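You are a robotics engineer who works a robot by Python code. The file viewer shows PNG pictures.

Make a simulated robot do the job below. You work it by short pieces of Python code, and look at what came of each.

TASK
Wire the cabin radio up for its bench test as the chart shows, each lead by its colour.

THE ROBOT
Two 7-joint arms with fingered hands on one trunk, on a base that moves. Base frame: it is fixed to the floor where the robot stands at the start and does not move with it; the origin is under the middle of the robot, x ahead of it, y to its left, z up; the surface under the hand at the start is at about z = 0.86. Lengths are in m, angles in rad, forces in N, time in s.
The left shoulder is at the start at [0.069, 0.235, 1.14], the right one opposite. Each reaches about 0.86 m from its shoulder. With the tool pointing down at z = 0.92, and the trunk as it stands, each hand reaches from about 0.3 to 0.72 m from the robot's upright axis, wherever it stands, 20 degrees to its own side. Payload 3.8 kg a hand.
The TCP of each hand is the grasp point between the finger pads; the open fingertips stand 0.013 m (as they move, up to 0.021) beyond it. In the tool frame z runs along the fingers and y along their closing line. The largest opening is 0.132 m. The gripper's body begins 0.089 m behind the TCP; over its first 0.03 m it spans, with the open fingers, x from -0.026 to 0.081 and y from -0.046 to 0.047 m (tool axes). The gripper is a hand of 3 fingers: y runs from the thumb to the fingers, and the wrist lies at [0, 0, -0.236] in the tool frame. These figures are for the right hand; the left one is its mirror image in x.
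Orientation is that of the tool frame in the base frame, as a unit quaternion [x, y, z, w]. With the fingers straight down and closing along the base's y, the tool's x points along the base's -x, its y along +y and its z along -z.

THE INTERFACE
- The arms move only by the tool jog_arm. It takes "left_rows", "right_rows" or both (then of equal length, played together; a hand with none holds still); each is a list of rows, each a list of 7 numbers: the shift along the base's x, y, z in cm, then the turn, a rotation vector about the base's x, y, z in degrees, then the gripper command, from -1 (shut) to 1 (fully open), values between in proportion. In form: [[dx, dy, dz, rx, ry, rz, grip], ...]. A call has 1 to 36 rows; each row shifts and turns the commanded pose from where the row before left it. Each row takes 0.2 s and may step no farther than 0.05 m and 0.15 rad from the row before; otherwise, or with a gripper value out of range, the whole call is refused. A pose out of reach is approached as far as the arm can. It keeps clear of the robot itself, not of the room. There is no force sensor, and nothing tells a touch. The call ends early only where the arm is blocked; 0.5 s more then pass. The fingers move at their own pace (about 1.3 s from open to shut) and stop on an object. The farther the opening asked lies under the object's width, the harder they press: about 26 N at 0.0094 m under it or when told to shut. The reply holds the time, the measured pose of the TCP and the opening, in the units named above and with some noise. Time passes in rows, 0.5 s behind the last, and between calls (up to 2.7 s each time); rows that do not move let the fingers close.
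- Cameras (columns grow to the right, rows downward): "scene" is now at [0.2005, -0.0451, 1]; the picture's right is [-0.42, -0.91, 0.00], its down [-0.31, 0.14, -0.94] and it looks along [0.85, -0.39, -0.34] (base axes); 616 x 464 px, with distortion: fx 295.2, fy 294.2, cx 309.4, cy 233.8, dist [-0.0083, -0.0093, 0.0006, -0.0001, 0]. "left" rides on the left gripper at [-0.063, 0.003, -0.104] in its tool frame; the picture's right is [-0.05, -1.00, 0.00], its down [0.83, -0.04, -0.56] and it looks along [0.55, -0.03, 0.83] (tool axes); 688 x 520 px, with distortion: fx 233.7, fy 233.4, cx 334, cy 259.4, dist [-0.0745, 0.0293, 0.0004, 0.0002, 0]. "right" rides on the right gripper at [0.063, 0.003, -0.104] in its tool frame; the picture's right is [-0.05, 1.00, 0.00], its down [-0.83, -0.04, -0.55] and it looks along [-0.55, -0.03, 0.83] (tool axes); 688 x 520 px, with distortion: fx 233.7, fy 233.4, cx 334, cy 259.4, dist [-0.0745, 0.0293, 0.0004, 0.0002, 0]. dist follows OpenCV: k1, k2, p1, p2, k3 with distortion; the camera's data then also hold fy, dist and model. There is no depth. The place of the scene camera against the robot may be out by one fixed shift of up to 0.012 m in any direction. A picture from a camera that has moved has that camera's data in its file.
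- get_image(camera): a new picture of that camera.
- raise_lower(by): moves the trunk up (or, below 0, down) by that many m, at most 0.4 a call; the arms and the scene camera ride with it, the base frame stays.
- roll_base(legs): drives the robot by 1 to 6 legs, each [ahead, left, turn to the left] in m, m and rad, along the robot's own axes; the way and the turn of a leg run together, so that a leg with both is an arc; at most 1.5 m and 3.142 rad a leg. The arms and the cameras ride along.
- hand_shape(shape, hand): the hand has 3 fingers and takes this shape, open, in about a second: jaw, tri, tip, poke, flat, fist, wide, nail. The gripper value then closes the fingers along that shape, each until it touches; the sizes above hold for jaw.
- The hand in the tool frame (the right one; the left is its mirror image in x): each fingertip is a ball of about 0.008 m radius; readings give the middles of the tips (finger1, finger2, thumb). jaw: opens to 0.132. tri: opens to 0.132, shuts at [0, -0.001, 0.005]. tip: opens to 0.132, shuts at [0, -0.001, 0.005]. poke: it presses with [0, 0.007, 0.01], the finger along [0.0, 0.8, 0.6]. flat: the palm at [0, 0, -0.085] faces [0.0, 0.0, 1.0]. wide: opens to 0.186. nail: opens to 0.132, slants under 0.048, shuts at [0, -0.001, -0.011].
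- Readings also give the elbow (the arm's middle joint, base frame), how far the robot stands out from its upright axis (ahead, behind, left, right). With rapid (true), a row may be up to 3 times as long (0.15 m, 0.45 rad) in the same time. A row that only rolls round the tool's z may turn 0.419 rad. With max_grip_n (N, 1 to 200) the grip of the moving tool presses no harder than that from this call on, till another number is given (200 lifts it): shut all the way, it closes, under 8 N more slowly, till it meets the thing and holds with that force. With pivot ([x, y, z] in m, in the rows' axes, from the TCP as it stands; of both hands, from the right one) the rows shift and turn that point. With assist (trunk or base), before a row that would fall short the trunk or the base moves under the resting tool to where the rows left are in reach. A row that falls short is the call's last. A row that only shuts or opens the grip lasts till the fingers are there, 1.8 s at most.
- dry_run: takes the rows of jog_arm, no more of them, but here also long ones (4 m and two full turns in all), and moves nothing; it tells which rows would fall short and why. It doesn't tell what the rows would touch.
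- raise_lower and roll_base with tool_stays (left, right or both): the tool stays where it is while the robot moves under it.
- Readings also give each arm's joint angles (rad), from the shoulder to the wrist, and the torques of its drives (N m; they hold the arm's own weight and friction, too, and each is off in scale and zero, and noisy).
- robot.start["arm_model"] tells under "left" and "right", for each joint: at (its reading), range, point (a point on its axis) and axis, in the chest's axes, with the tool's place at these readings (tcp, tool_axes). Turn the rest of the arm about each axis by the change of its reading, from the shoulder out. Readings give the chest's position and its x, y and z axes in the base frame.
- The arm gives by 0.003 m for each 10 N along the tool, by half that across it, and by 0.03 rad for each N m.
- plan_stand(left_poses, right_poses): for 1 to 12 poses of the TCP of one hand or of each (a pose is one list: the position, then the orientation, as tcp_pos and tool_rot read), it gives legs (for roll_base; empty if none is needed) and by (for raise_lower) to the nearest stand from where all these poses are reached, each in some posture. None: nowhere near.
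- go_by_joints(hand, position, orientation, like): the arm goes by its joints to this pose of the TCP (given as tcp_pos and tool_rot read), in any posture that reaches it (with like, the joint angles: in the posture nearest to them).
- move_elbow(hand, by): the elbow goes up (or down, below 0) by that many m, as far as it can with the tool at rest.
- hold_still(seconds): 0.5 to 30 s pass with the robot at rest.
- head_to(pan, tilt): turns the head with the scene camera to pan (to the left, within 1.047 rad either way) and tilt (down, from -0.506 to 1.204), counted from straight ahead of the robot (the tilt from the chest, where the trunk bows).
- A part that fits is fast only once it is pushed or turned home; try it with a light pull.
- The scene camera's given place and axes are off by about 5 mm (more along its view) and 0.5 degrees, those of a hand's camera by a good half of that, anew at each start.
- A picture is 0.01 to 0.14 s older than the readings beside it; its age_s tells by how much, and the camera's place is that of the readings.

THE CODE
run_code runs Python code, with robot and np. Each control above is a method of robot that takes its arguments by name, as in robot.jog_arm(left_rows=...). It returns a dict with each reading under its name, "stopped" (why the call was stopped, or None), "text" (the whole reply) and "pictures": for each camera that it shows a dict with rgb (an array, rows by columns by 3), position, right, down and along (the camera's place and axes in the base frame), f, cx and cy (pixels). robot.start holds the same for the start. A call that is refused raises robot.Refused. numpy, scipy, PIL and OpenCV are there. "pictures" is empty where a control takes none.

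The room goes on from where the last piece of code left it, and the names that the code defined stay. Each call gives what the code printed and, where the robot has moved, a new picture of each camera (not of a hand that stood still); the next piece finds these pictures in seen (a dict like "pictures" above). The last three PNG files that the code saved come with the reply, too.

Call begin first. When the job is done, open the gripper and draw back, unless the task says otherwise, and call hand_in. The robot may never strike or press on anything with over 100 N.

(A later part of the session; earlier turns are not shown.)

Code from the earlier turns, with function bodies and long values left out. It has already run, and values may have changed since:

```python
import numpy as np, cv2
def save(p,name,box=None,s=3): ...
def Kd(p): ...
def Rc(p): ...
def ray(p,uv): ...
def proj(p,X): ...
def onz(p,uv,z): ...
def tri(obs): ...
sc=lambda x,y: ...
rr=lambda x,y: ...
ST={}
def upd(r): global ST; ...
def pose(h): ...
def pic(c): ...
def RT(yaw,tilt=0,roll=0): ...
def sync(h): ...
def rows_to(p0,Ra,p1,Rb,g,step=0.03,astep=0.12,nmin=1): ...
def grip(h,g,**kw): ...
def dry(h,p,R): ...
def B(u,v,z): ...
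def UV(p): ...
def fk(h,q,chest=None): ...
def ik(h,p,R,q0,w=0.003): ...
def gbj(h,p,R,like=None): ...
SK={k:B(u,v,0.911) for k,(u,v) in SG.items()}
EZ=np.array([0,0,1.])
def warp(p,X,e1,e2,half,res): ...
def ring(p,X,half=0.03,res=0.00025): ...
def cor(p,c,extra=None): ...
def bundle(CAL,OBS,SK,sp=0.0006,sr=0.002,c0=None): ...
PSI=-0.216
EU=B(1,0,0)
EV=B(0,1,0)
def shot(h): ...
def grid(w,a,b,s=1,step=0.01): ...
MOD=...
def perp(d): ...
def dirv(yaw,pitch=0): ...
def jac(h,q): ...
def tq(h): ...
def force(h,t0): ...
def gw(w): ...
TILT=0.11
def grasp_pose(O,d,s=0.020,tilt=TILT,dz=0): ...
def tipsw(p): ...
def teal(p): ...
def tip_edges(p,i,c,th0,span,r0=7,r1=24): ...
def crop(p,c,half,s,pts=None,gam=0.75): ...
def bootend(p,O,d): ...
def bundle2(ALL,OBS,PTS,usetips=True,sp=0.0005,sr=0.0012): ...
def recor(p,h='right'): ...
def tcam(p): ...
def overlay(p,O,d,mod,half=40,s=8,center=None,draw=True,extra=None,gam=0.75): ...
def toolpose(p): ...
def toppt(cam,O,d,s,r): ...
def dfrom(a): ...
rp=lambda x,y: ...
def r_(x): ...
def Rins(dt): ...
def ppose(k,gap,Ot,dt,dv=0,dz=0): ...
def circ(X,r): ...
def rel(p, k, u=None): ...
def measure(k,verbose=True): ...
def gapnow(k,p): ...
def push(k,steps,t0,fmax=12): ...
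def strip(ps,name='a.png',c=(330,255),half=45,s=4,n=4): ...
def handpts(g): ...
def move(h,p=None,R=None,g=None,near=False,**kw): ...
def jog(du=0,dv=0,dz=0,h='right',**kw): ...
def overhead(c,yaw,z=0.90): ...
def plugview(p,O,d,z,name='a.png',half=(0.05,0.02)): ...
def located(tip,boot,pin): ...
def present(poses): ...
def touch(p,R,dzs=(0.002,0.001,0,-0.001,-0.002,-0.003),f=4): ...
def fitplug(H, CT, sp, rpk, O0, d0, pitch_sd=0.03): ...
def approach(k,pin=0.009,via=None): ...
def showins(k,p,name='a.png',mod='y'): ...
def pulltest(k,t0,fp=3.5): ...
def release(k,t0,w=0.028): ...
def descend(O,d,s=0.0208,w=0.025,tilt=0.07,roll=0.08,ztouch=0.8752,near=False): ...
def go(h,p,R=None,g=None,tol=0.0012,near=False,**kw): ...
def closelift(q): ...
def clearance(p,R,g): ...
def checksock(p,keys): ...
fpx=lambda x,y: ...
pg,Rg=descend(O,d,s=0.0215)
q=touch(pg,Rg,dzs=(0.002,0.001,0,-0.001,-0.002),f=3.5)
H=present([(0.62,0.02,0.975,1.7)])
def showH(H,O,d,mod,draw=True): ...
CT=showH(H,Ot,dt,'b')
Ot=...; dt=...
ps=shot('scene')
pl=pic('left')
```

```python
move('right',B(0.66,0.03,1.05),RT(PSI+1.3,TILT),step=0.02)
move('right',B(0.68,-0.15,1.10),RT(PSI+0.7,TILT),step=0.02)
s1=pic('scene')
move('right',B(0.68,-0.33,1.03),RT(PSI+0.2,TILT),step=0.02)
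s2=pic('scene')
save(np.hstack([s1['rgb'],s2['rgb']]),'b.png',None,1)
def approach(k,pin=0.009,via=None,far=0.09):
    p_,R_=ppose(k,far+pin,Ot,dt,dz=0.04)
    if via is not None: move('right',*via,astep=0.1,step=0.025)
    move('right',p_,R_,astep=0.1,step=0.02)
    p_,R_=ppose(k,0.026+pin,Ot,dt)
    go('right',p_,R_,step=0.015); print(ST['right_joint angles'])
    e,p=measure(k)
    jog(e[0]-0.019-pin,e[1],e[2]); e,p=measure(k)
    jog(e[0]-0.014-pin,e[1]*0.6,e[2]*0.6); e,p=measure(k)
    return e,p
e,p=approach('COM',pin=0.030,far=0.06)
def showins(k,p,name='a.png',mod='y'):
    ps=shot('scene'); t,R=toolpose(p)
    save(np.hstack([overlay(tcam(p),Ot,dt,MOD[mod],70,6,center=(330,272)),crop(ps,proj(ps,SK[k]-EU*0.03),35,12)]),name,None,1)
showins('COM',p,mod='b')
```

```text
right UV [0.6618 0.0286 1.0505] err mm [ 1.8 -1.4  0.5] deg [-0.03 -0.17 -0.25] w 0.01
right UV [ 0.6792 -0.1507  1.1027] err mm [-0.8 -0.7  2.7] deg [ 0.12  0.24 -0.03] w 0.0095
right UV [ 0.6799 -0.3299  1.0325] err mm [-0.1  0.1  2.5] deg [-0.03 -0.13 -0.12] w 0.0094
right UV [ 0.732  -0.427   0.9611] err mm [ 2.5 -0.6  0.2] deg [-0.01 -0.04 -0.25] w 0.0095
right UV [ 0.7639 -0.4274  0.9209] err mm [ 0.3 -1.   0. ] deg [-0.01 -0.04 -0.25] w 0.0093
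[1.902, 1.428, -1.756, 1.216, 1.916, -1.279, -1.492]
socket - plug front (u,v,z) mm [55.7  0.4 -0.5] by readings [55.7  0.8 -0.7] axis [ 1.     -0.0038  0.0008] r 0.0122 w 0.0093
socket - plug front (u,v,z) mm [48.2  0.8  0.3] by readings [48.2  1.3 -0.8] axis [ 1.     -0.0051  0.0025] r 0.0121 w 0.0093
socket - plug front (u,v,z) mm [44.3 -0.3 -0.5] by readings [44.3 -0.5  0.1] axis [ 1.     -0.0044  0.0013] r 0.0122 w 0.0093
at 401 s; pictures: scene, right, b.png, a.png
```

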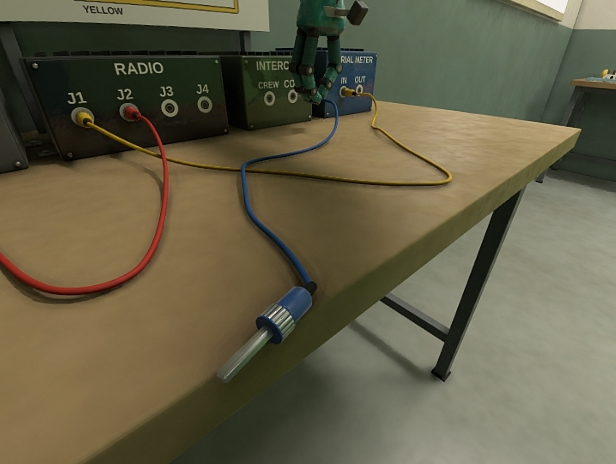

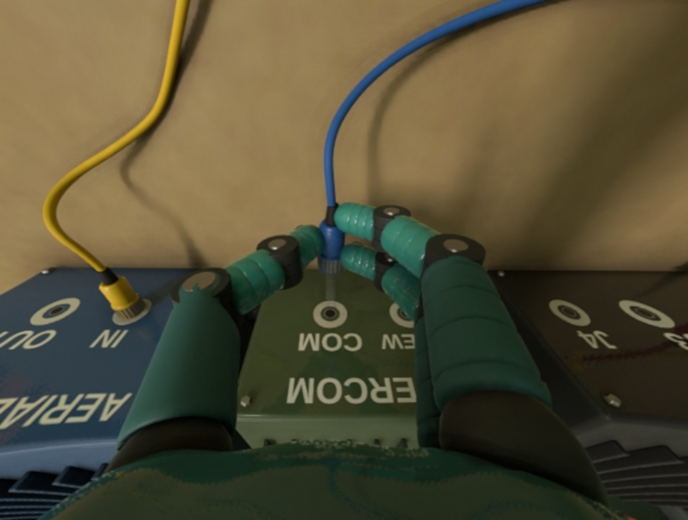

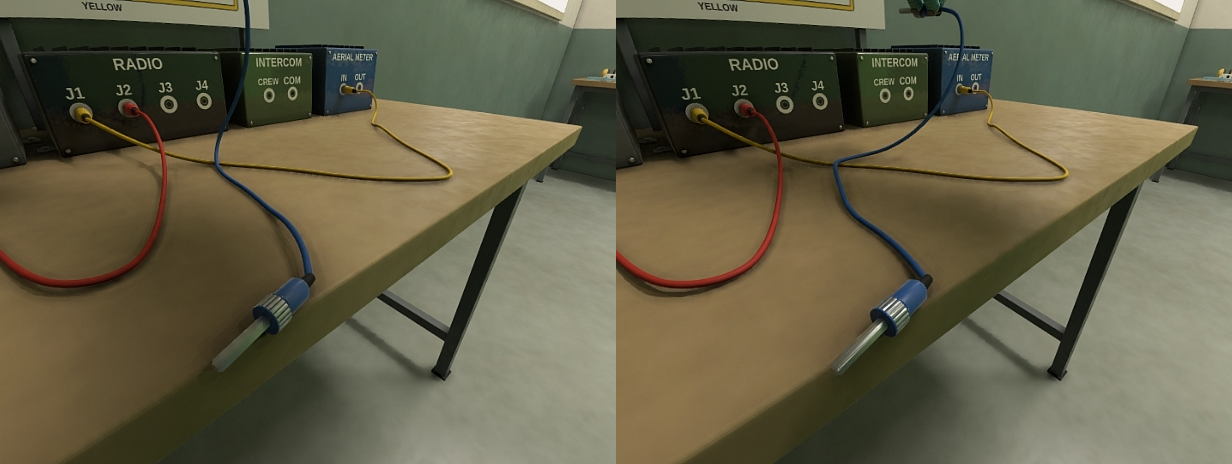

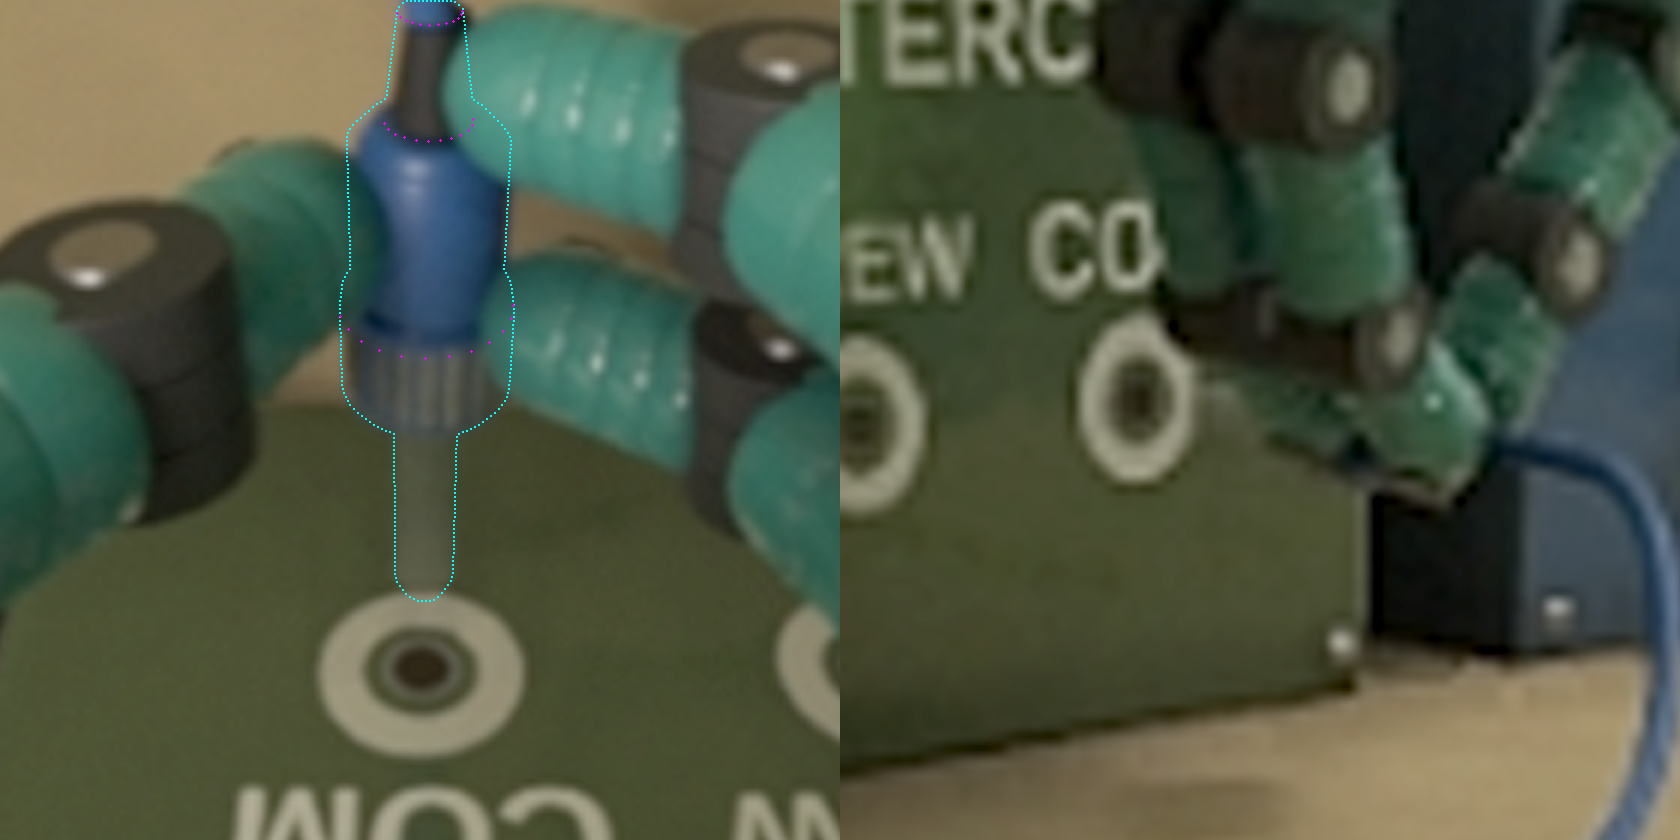

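```python
ps=shot('scene')
for uv in[(222,377),(266,325),(311,288)]: print(UV(onz(ps,uv,0.869)))
for uv in[(89,463),(330,301),(450,218)]: print('edge',UV(onz(ps,uv,0.862)))
for uv in[(285,255),(250,210),(243,170),(300,150)]: print('cord',UV(onz(ps,uv,0.865)))
save(crop(ps,(270,325),80,6),'a.png',None,1)
```

```text
[ 0.4318 -0.05    0.869 ]
[ 0.4426 -0.0794  0.869 ]
[ 0.4479 -0.1142  0.869 ]
edge [ 0.4376 -0.0006  0.862 ]
edge [ 0.4382 -0.1203  0.862 ]
edge [ 0.4401 -0.2722  0.862 ]
cord [ 0.4879 -0.1266  0.865 ]
cord [ 0.5629 -0.1458  0.865 ]
cord [ 0.6597 -0.1972  0.865 ]
cord [ 0.682  -0.3058  0.865 ]
at 401 s; pictures: a.png
```

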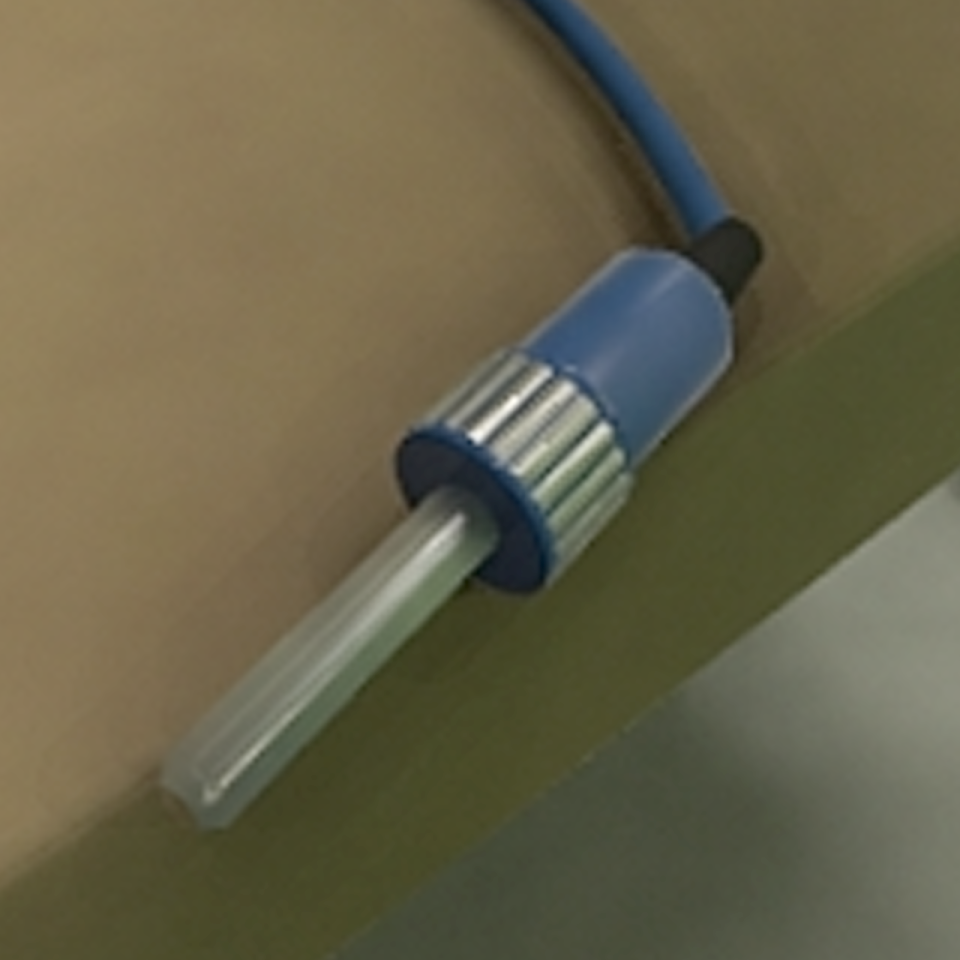

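```python
jog(0.006,-0.0002,0); p=shot('right'); ps2=shot('scene')
print(np.round(gapnow('COM',p)*1000,1))
save(np.hstack([overlay(tcam(p),Ot,dt,MOD['b'],62,8,center=(330,265),gam=0.6),np.vstack([crop(x,(270,325),62,4) for x in(ps,ps2)])]),'a.png',None,1)
```

```text
[37.7  0.3 -0.1]
at 401 s; pictures: scene, right, a.png
```

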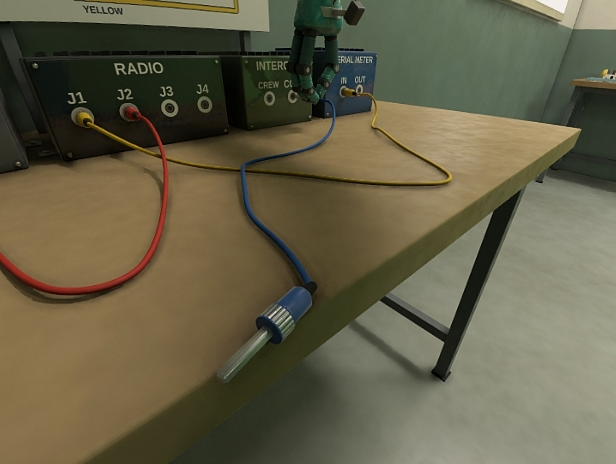

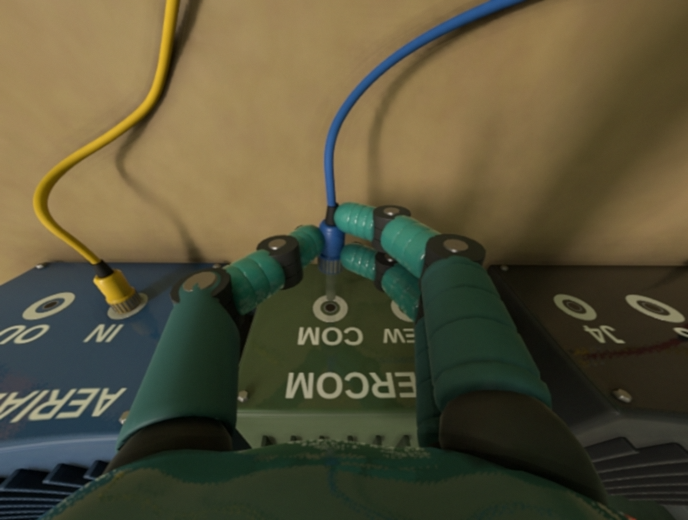

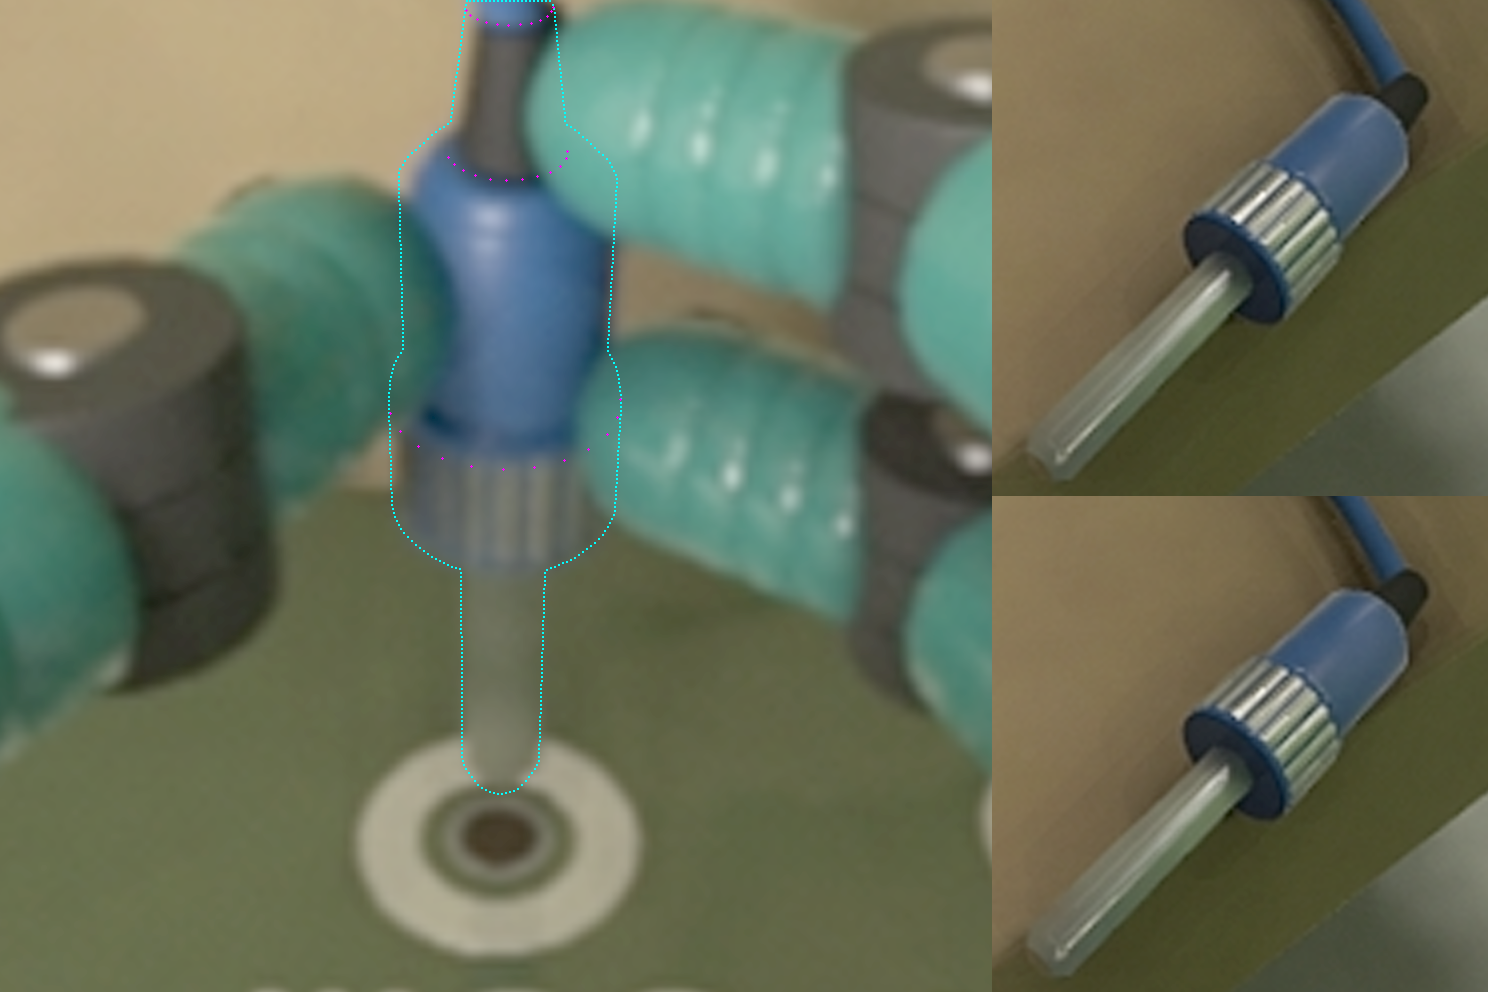

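```python
jog(0.003,0,0.0004); t0=tq('right')
out=push('COM',[0.002]*8,t0,7); strip(out[-8:],c=(330,270),half=45)
```

```text
cmd gap 34.0 meas [32.8 -1.3 -2. ] F [-0.2  0.2  0.4] w 0.0093
cmd gap 32.0 meas [30.  -1.2 -1. ] F [-0.1 -0.   0. ] w 0.0093
cmd gap 30.0 meas [27.8 -0.3 -0.1] F [-0.1  0.   0.3] w 0.0093
cmd gap 28.0 meas [25.7 -1.2 -0.8] F [-0.3 -0.2 -0.2] w 0.0093
cmd gap 26.0 meas [23.6 -1.3 -1.5] F [-0.6 -0.6 -0.6] w 0.0092
cmd gap 24.0 meas [22.  -1.7 -0.9] F [-0.5 -0.5 -0.4] w 0.0092
cmd gap 22.0 meas [21.3 -0.7 -0.6] F [-0.6 -0.6 -1.3] w 0.0092
cmd gap 20.0 meas [19.6 -1.  -1. ] F [-1.9 -0.7  0.1] w 0.0092
at 406 s; pictures: scene, right, a.png
```

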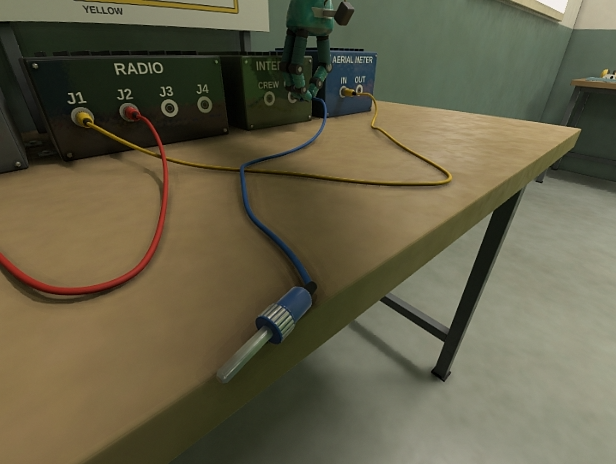

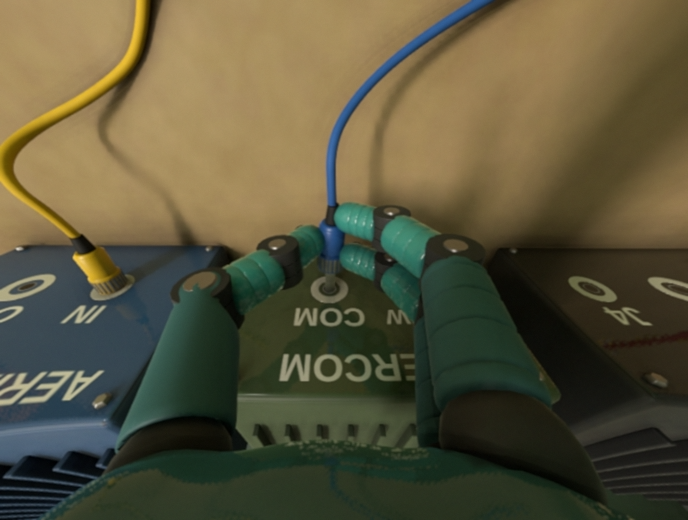

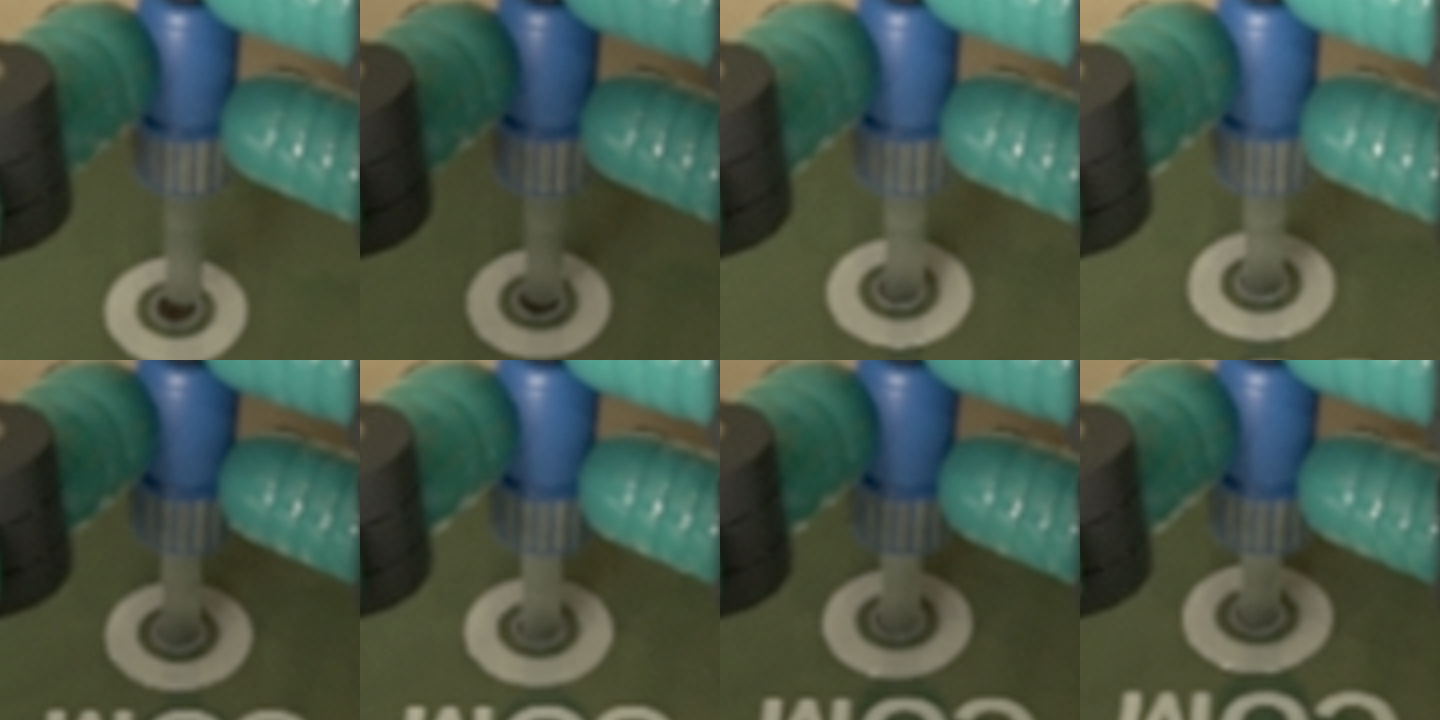

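```python
jog(0,-0.0009,-0.0005)
out=push('COM',[0.0025]*10,t0,10); strip(out[-8:],c=(330,255),half=45)
```

```text
cmd gap 17.5 meas [17.9 -0.3 -0.4] F [-4.3 -0.2 -0.2] w 0.0092
cmd gap 15.0 meas [14.8 -0.5 -0.5] F [-5.4 -0.7  0.2] w 0.0092
cmd gap 12.5 meas [12.9 -0.8 -0.5] F [-5.1 -0.1 -0.2] w 0.0092
cmd gap 10.0 meas [11.   0.1 -0.6] F [-7.6 -0.3 -0.3] w 0.0092
cmd gap 7.5 meas [ 9.7 -0.1 -0.5] F [-9.1 -0.   0.2] w 0.0092
cmd gap 5.0 meas [ 9.  -0.2 -0.7] F [-12.5   0.5  -0.7] w 0.0092
at 409 s; pictures: scene, right, a.png
```

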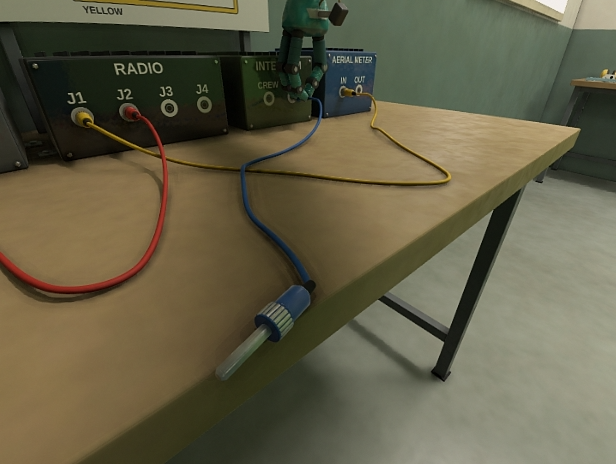

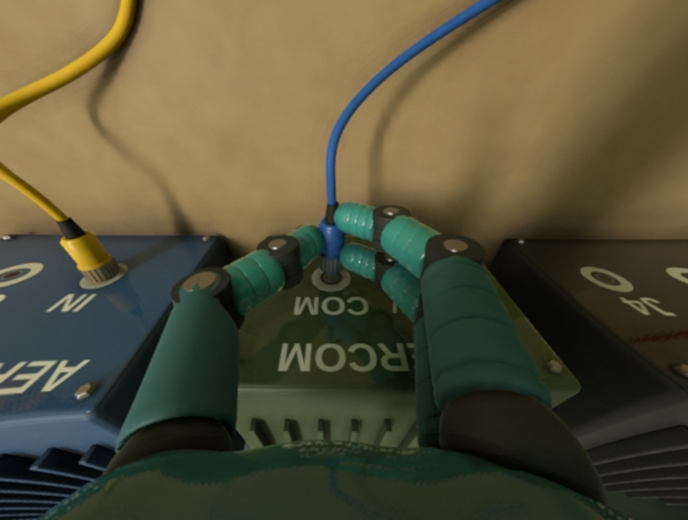

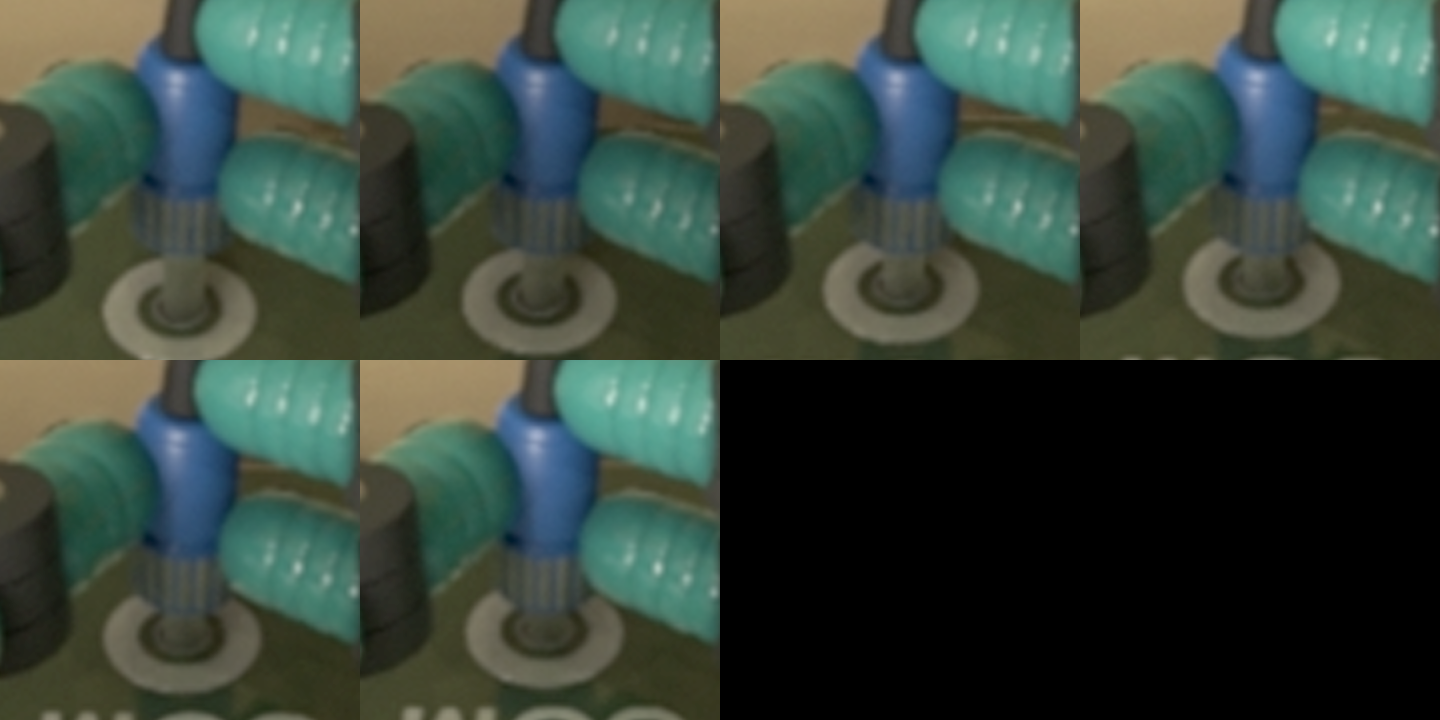

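```python
out2=push('COM',[0.0015]*8,t0,20); strip(out2[-8:]); print(ST['right_fingertips'])
```

```text
cmd gap 3.5 meas [ 7.4  0.8 -0.3] F [-14.1   1.1   0.9] w 0.0089
cmd gap 2.0 meas [ 3.7  0.4 -0. ] F [-10.8   0.5   0.6] w 0.0089
cmd gap 0.5 meas [3.  0.1 0. ] F [-10.5   0.8   0.3] w 0.0089
cmd gap -1.0 meas [ 2.2 -0.4 -0.5] F [-10.8   0.2   0.6] w 0.0089
cmd gap -2.5 meas [ 0.4  0.2 -0.3] F [-10.6   0.5   0.6] w 0.0089
cmd gap -4.0 meas [-1.4 -0.3 -0.3] F [-11.1  -0.4   0.4] w 0.0089
cmd gap -5.5 meas [-1.7 -0.7 -0.2] F [-14.9   0.3   0.8] w 0.0089
cmd gap -7.0 meas [-1.9 -0.5 -0.3] F [-15.7   1.4   0.8] w 0.0089
[[0.0126, 0.0113, 0.005], [-0.0121, 0.012, 0.005], [-0.0008, -0.0109, 0.0024]]
at 413 s; pictures: scene, right, a.png
```

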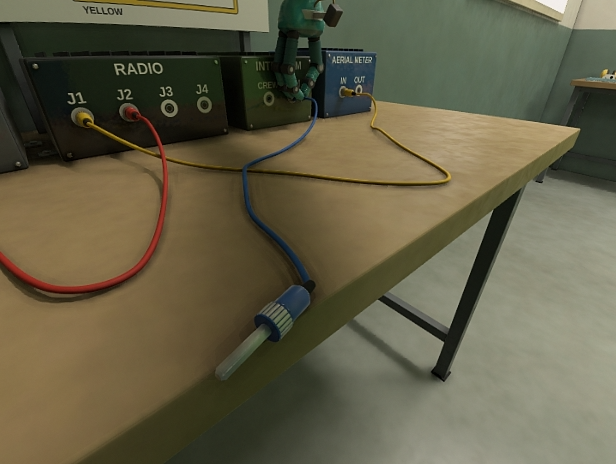

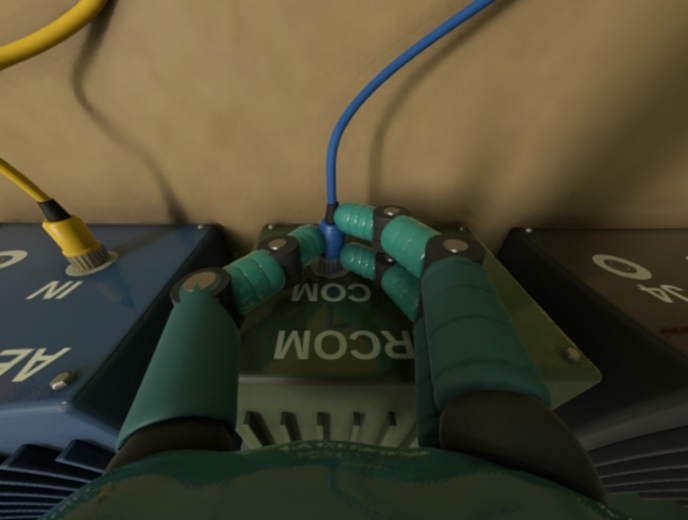

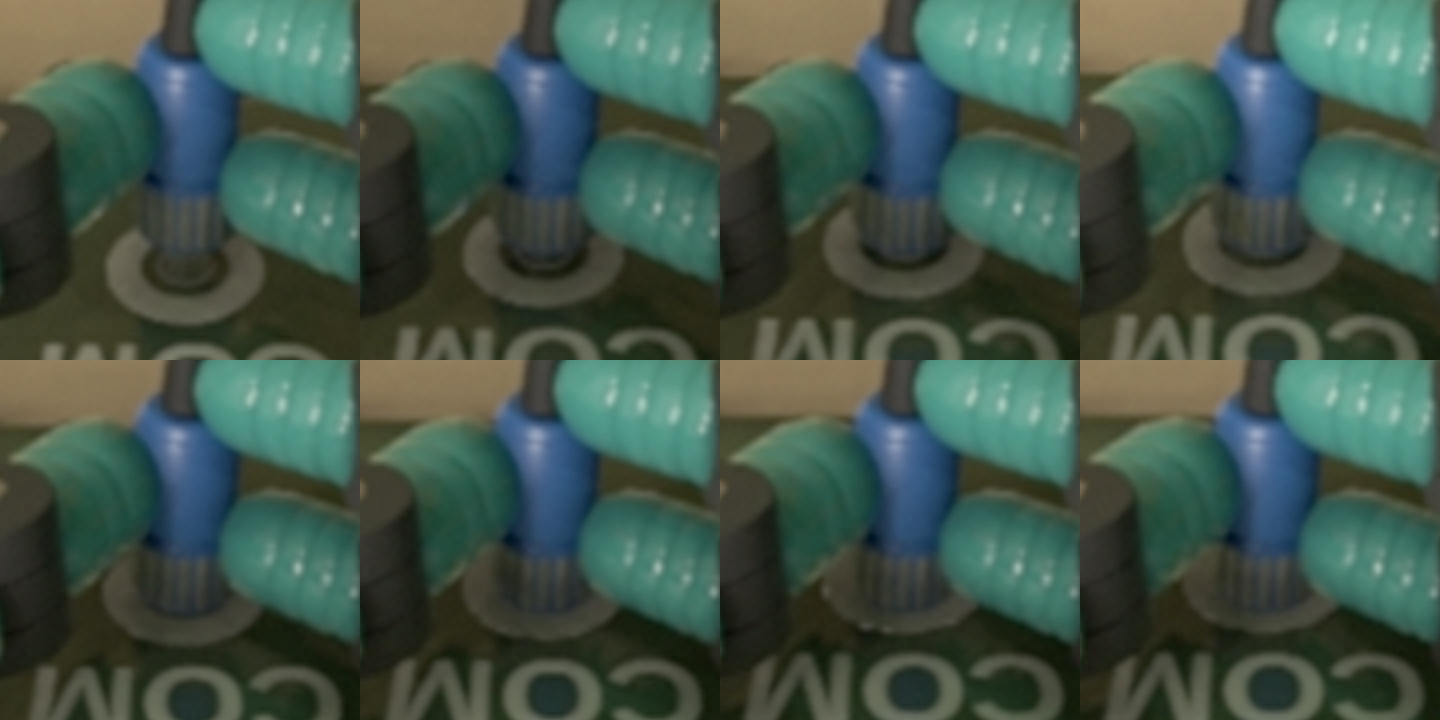

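```python
o0=push('COM',[0.0015],t0,25)
o1=pulltest('COM',t0,3.0); o2=release('COM',t0,w=0.026)
strip([o0[-1],o1[-1]]+o2,'b.png')
move('right',B(0.68,-0.3,1.02),RT(PSI,0.05))
r=upd(robot.roll_base(legs=[[-0.09,0.0,0]])); sync('left');sync('right')
print(UV([*ST['robot x, y, heading'][:2],0]),ST['robot x, y, heading'],UV(pose('right')[0]))
p_,R_=overhead(B(0.445,-0.09,0.869),PSI+1.75,0.93)
print(dry('right',p_+EZ*0.03,R_))
```

```text
cmd gap -8.5 meas [-2.4  0.  -0.6] F [-19.5   1.    0.7] w 0.0089
cmd gap -5.5 meas [-2.4 -0.  -0.3] F [-13.5   0.3   0.4] w 0.0089
cmd gap -2.5 meas [-2.6 -0.6 -0.9] F [-9.6  0.2  0.8] w 0.0089
cmd gap 0.5 meas [-2.  -0.2 -0.4] F [-2.8 -0.1  0.2] w 0.0088
cmd gap 2.0 meas [-1.1  0.7 -0.6] F [ 2.6  0.1 -0.5] w 0.0089
cmd gap 3.5 meas [-1.2  0.3 -0.6] F [ 4.5 -0.9  0.2] w 0.0091
cmd gap 0.5 meas [-1.8  0.2 -0.2] F [-1.6  1.3  1.6] w 0.0078
cmd gap -1.5 meas [-2.3  0.5 -0.1] F [-4.8  1.9  2.4] w 0.0078
cmd gap -3.5 meas [-2.4  0.8 -0.3] F [-8.1  1.9  1.1] w 0.0085
cmd gap 0.5 meas [-1.7  0.2 -0.5] F [-2.2  0.7  2.3] w 0.0085
right UV [ 0.6794 -0.3     1.0204] err mm [-0.6  0.   0.4] deg [-0.37 -0.06 -0.15] w 0.0281
[0.0935 0.0386 0.    ] [0.0996, 0.0177, -0.204] [ 0.5894 -0.301   1.0211]
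every row is in reach
right fingertips at the last pose, as now bent (base frame): [[0.397, -0.149, 0.955], [0.398, -0.125, 0.955], [0.44, -0.139, 0.956]]
at 427 s; pictures: scene, right, left, b.png
```

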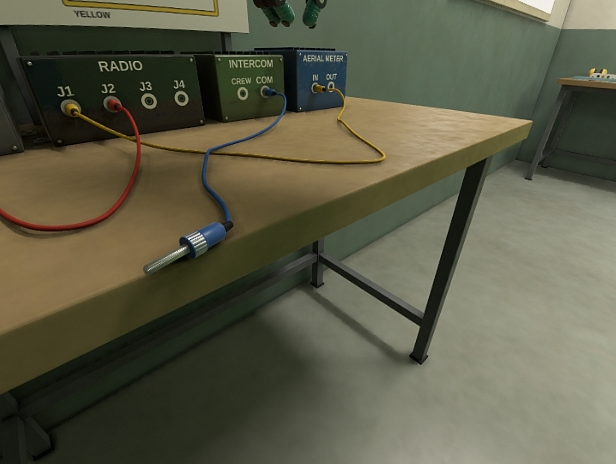

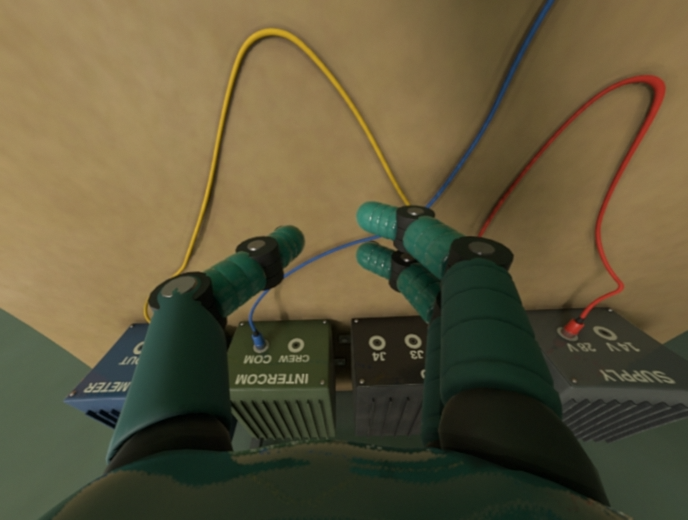

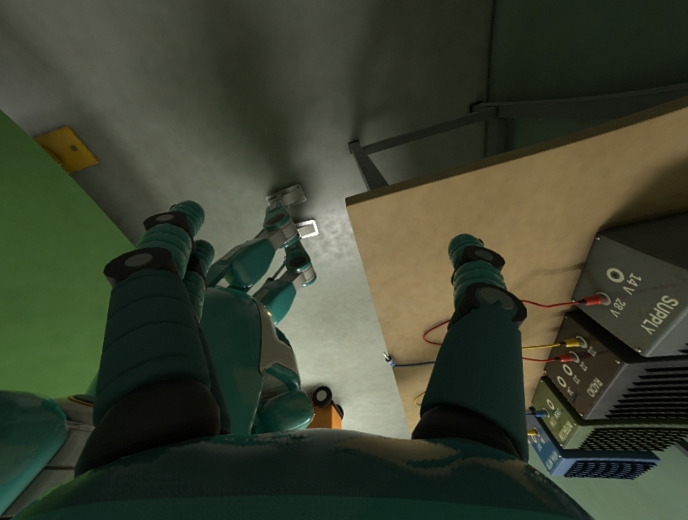

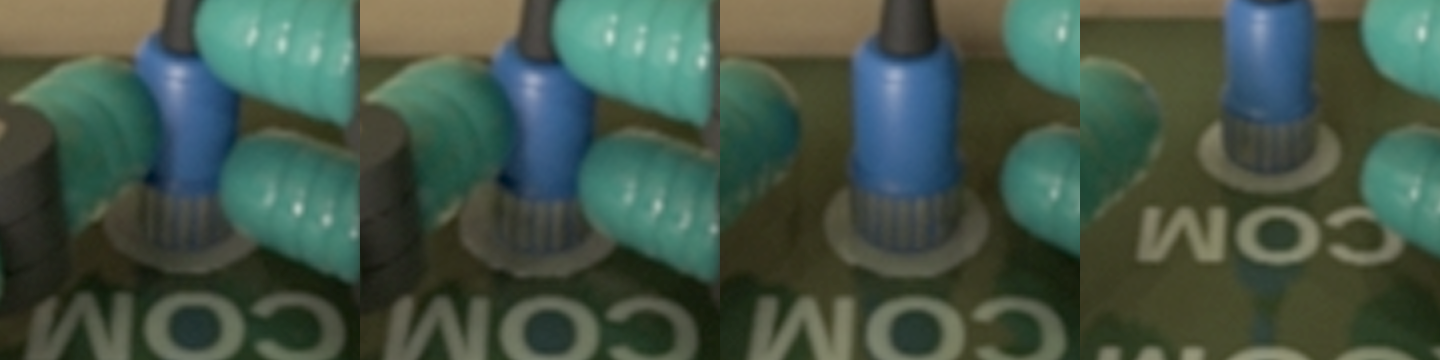

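```python
move('right',B(0.50,-0.14,1.0),RT(PSI+1.2,0),g=gw(0.08))
move('right',p_+EZ*0.04,R_); go('right',p_-EZ*0.015,R_); print(ST['right_joint angles'])
pv=shot('right')
w,a,b=warp(pv,B(0.45,-0.09,0.869),-EV,-EU,(0.06,0.045),0.0001); save(grid(np.uint8(255*(w/255.)**0.7),a,b),'a.png',None,1)
```

```text
right UV [ 0.5016 -0.1395  0.9997] err mm [ 1.6  0.5 -0.3] deg [0.1  0.24 0.08] w 0.078
right UV [ 0.4367 -0.045   0.9708] err mm [-0.3  0.8  0.8] deg [-0.44  0.16  0.16] w 0.078
right UV [ 0.4386 -0.0463  0.9135] err mm [ 1.6 -0.5 -1.5] deg [-0.44  0.16  0.16] w 0.078
[2.108, 1.014, -1.613, 2.299, 1.719, -1.262, -1.627]
at 433 s; pictures: scene, right, a.png
```

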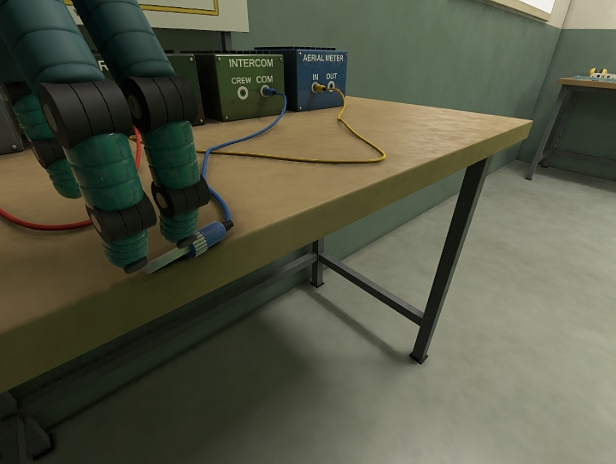

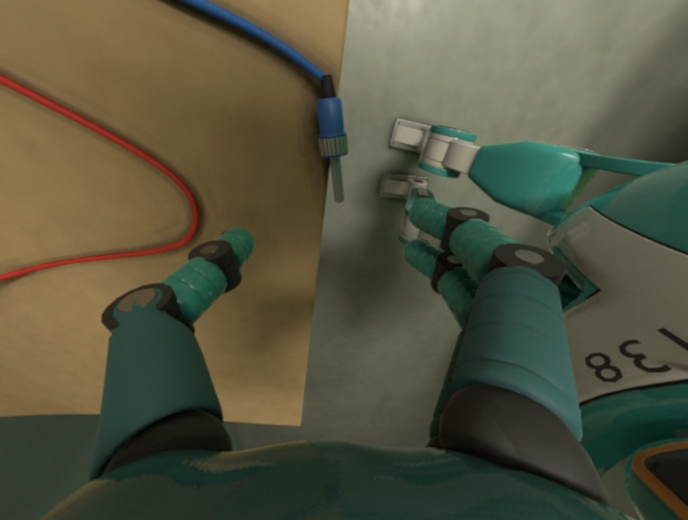

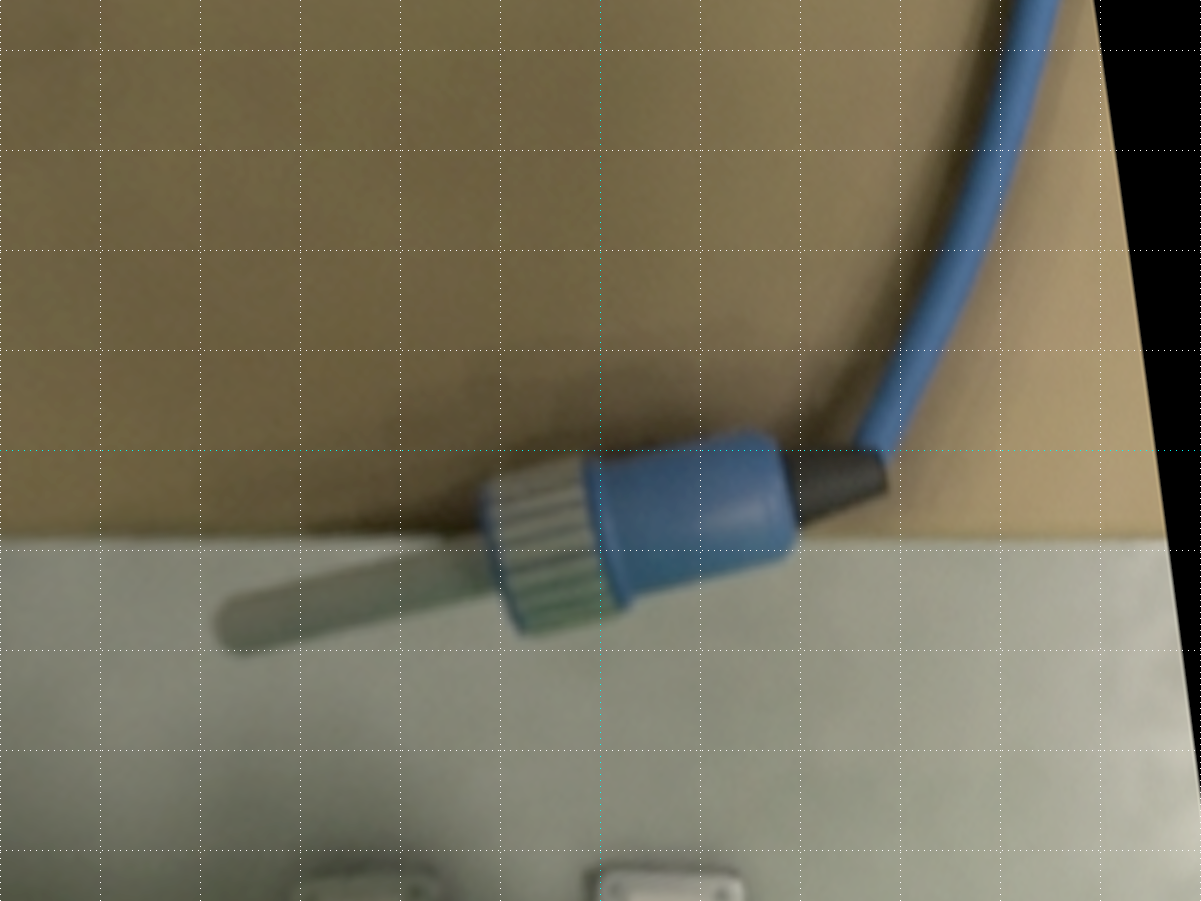

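```python
fpx=lambda x,y:B(0.45-(y-450)*1e-4,-0.09-(x-600)*1e-4,0.869)
pva=pv; uvA=[proj(pv,fpx(247,623)),proj(pv,fpx(886,470))]
move('right',B(0.46,-0.13,0.935),RT(PSI+1.8,0.05)); pvb=shot('right')
O,d=located((215,630),(886,468),0.030)
save(overlay(pvb,O,d,MOD['b'],60,8),'a.png',None,1)
```

```text
right UV [ 0.4598 -0.1318  0.9332] err mm [-0.2 -1.8 -1.8] deg [-0.04  0.06 -0.27] w 0.078
L 0.06902789291293775 O [ 0.4389 -0.0802  0.869 ] yaw 103.57321667911903
at 434 s; pictures: scene, right, a.png
```

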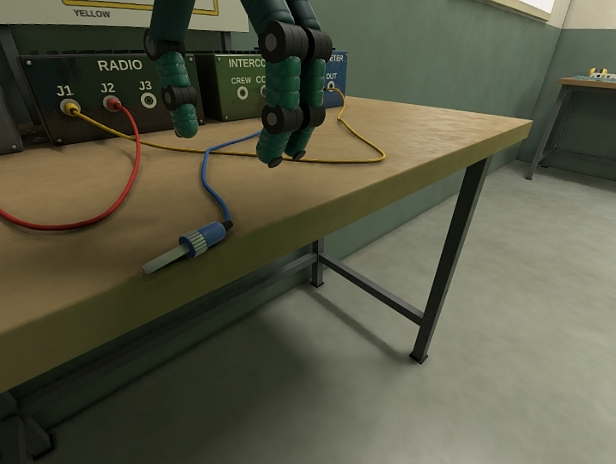

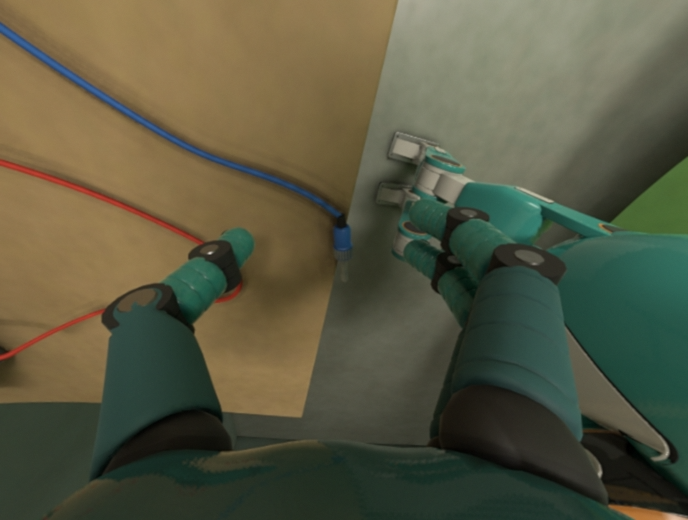

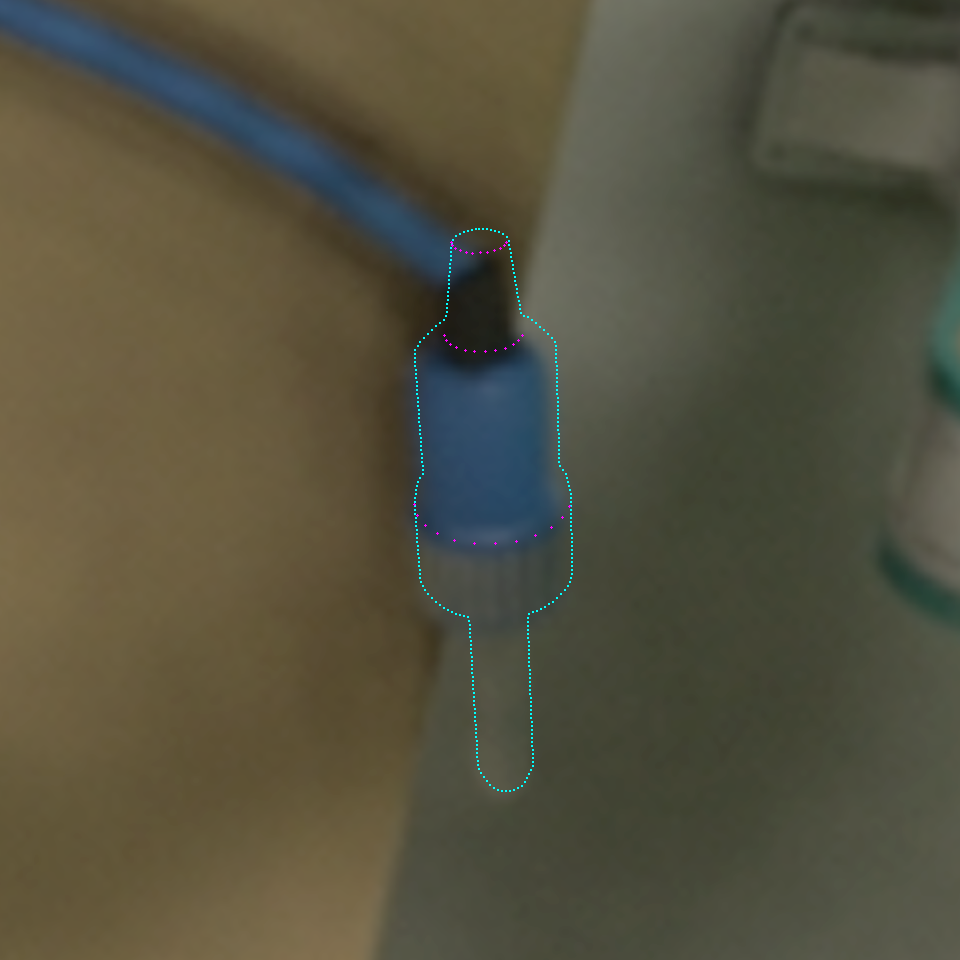

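```python
Rg=RT(np.arctan2(d[1],d[0]),0.0,0.0); pg=O-d*0.0145; pg[2]=0.8768
move('right',pg+EZ*0.05,Rg,g=gw(0.036)); move('right',nmin=5,quiet=True)
go('right',pg+EZ*0.025,Rg); move('right',pg,Rg,near=True,step=0.005)
q0=shot('right'); t0=tq('right')
jog(0.018,0,0,step=0.003); q1=shot('right'); print(force('right',t0))
save(np.hstack([crop(x,(330,250),80,4) for x in(q0,q1)]),'a.png',None,1)
```

```text
right UV [ 0.4432 -0.0961  0.9248] err mm [ 0.9 -1.9 -2. ] deg [-0.39  0.24 -0.14] w 0.0465
right UV [ 0.4424 -0.0936  0.9029] err mm [0.1 0.7 1.1] deg [-0.35  0.09 -0.14] w 0.0361
right UV [ 0.443  -0.0931  0.878 ] err mm [0.6 1.2 1.2] deg [-0.23  0.28 -0.14] w 0.0361
[ 0.3661  0.392  -2.6127]
at 440 s; pictures: scene, right, a.png
```

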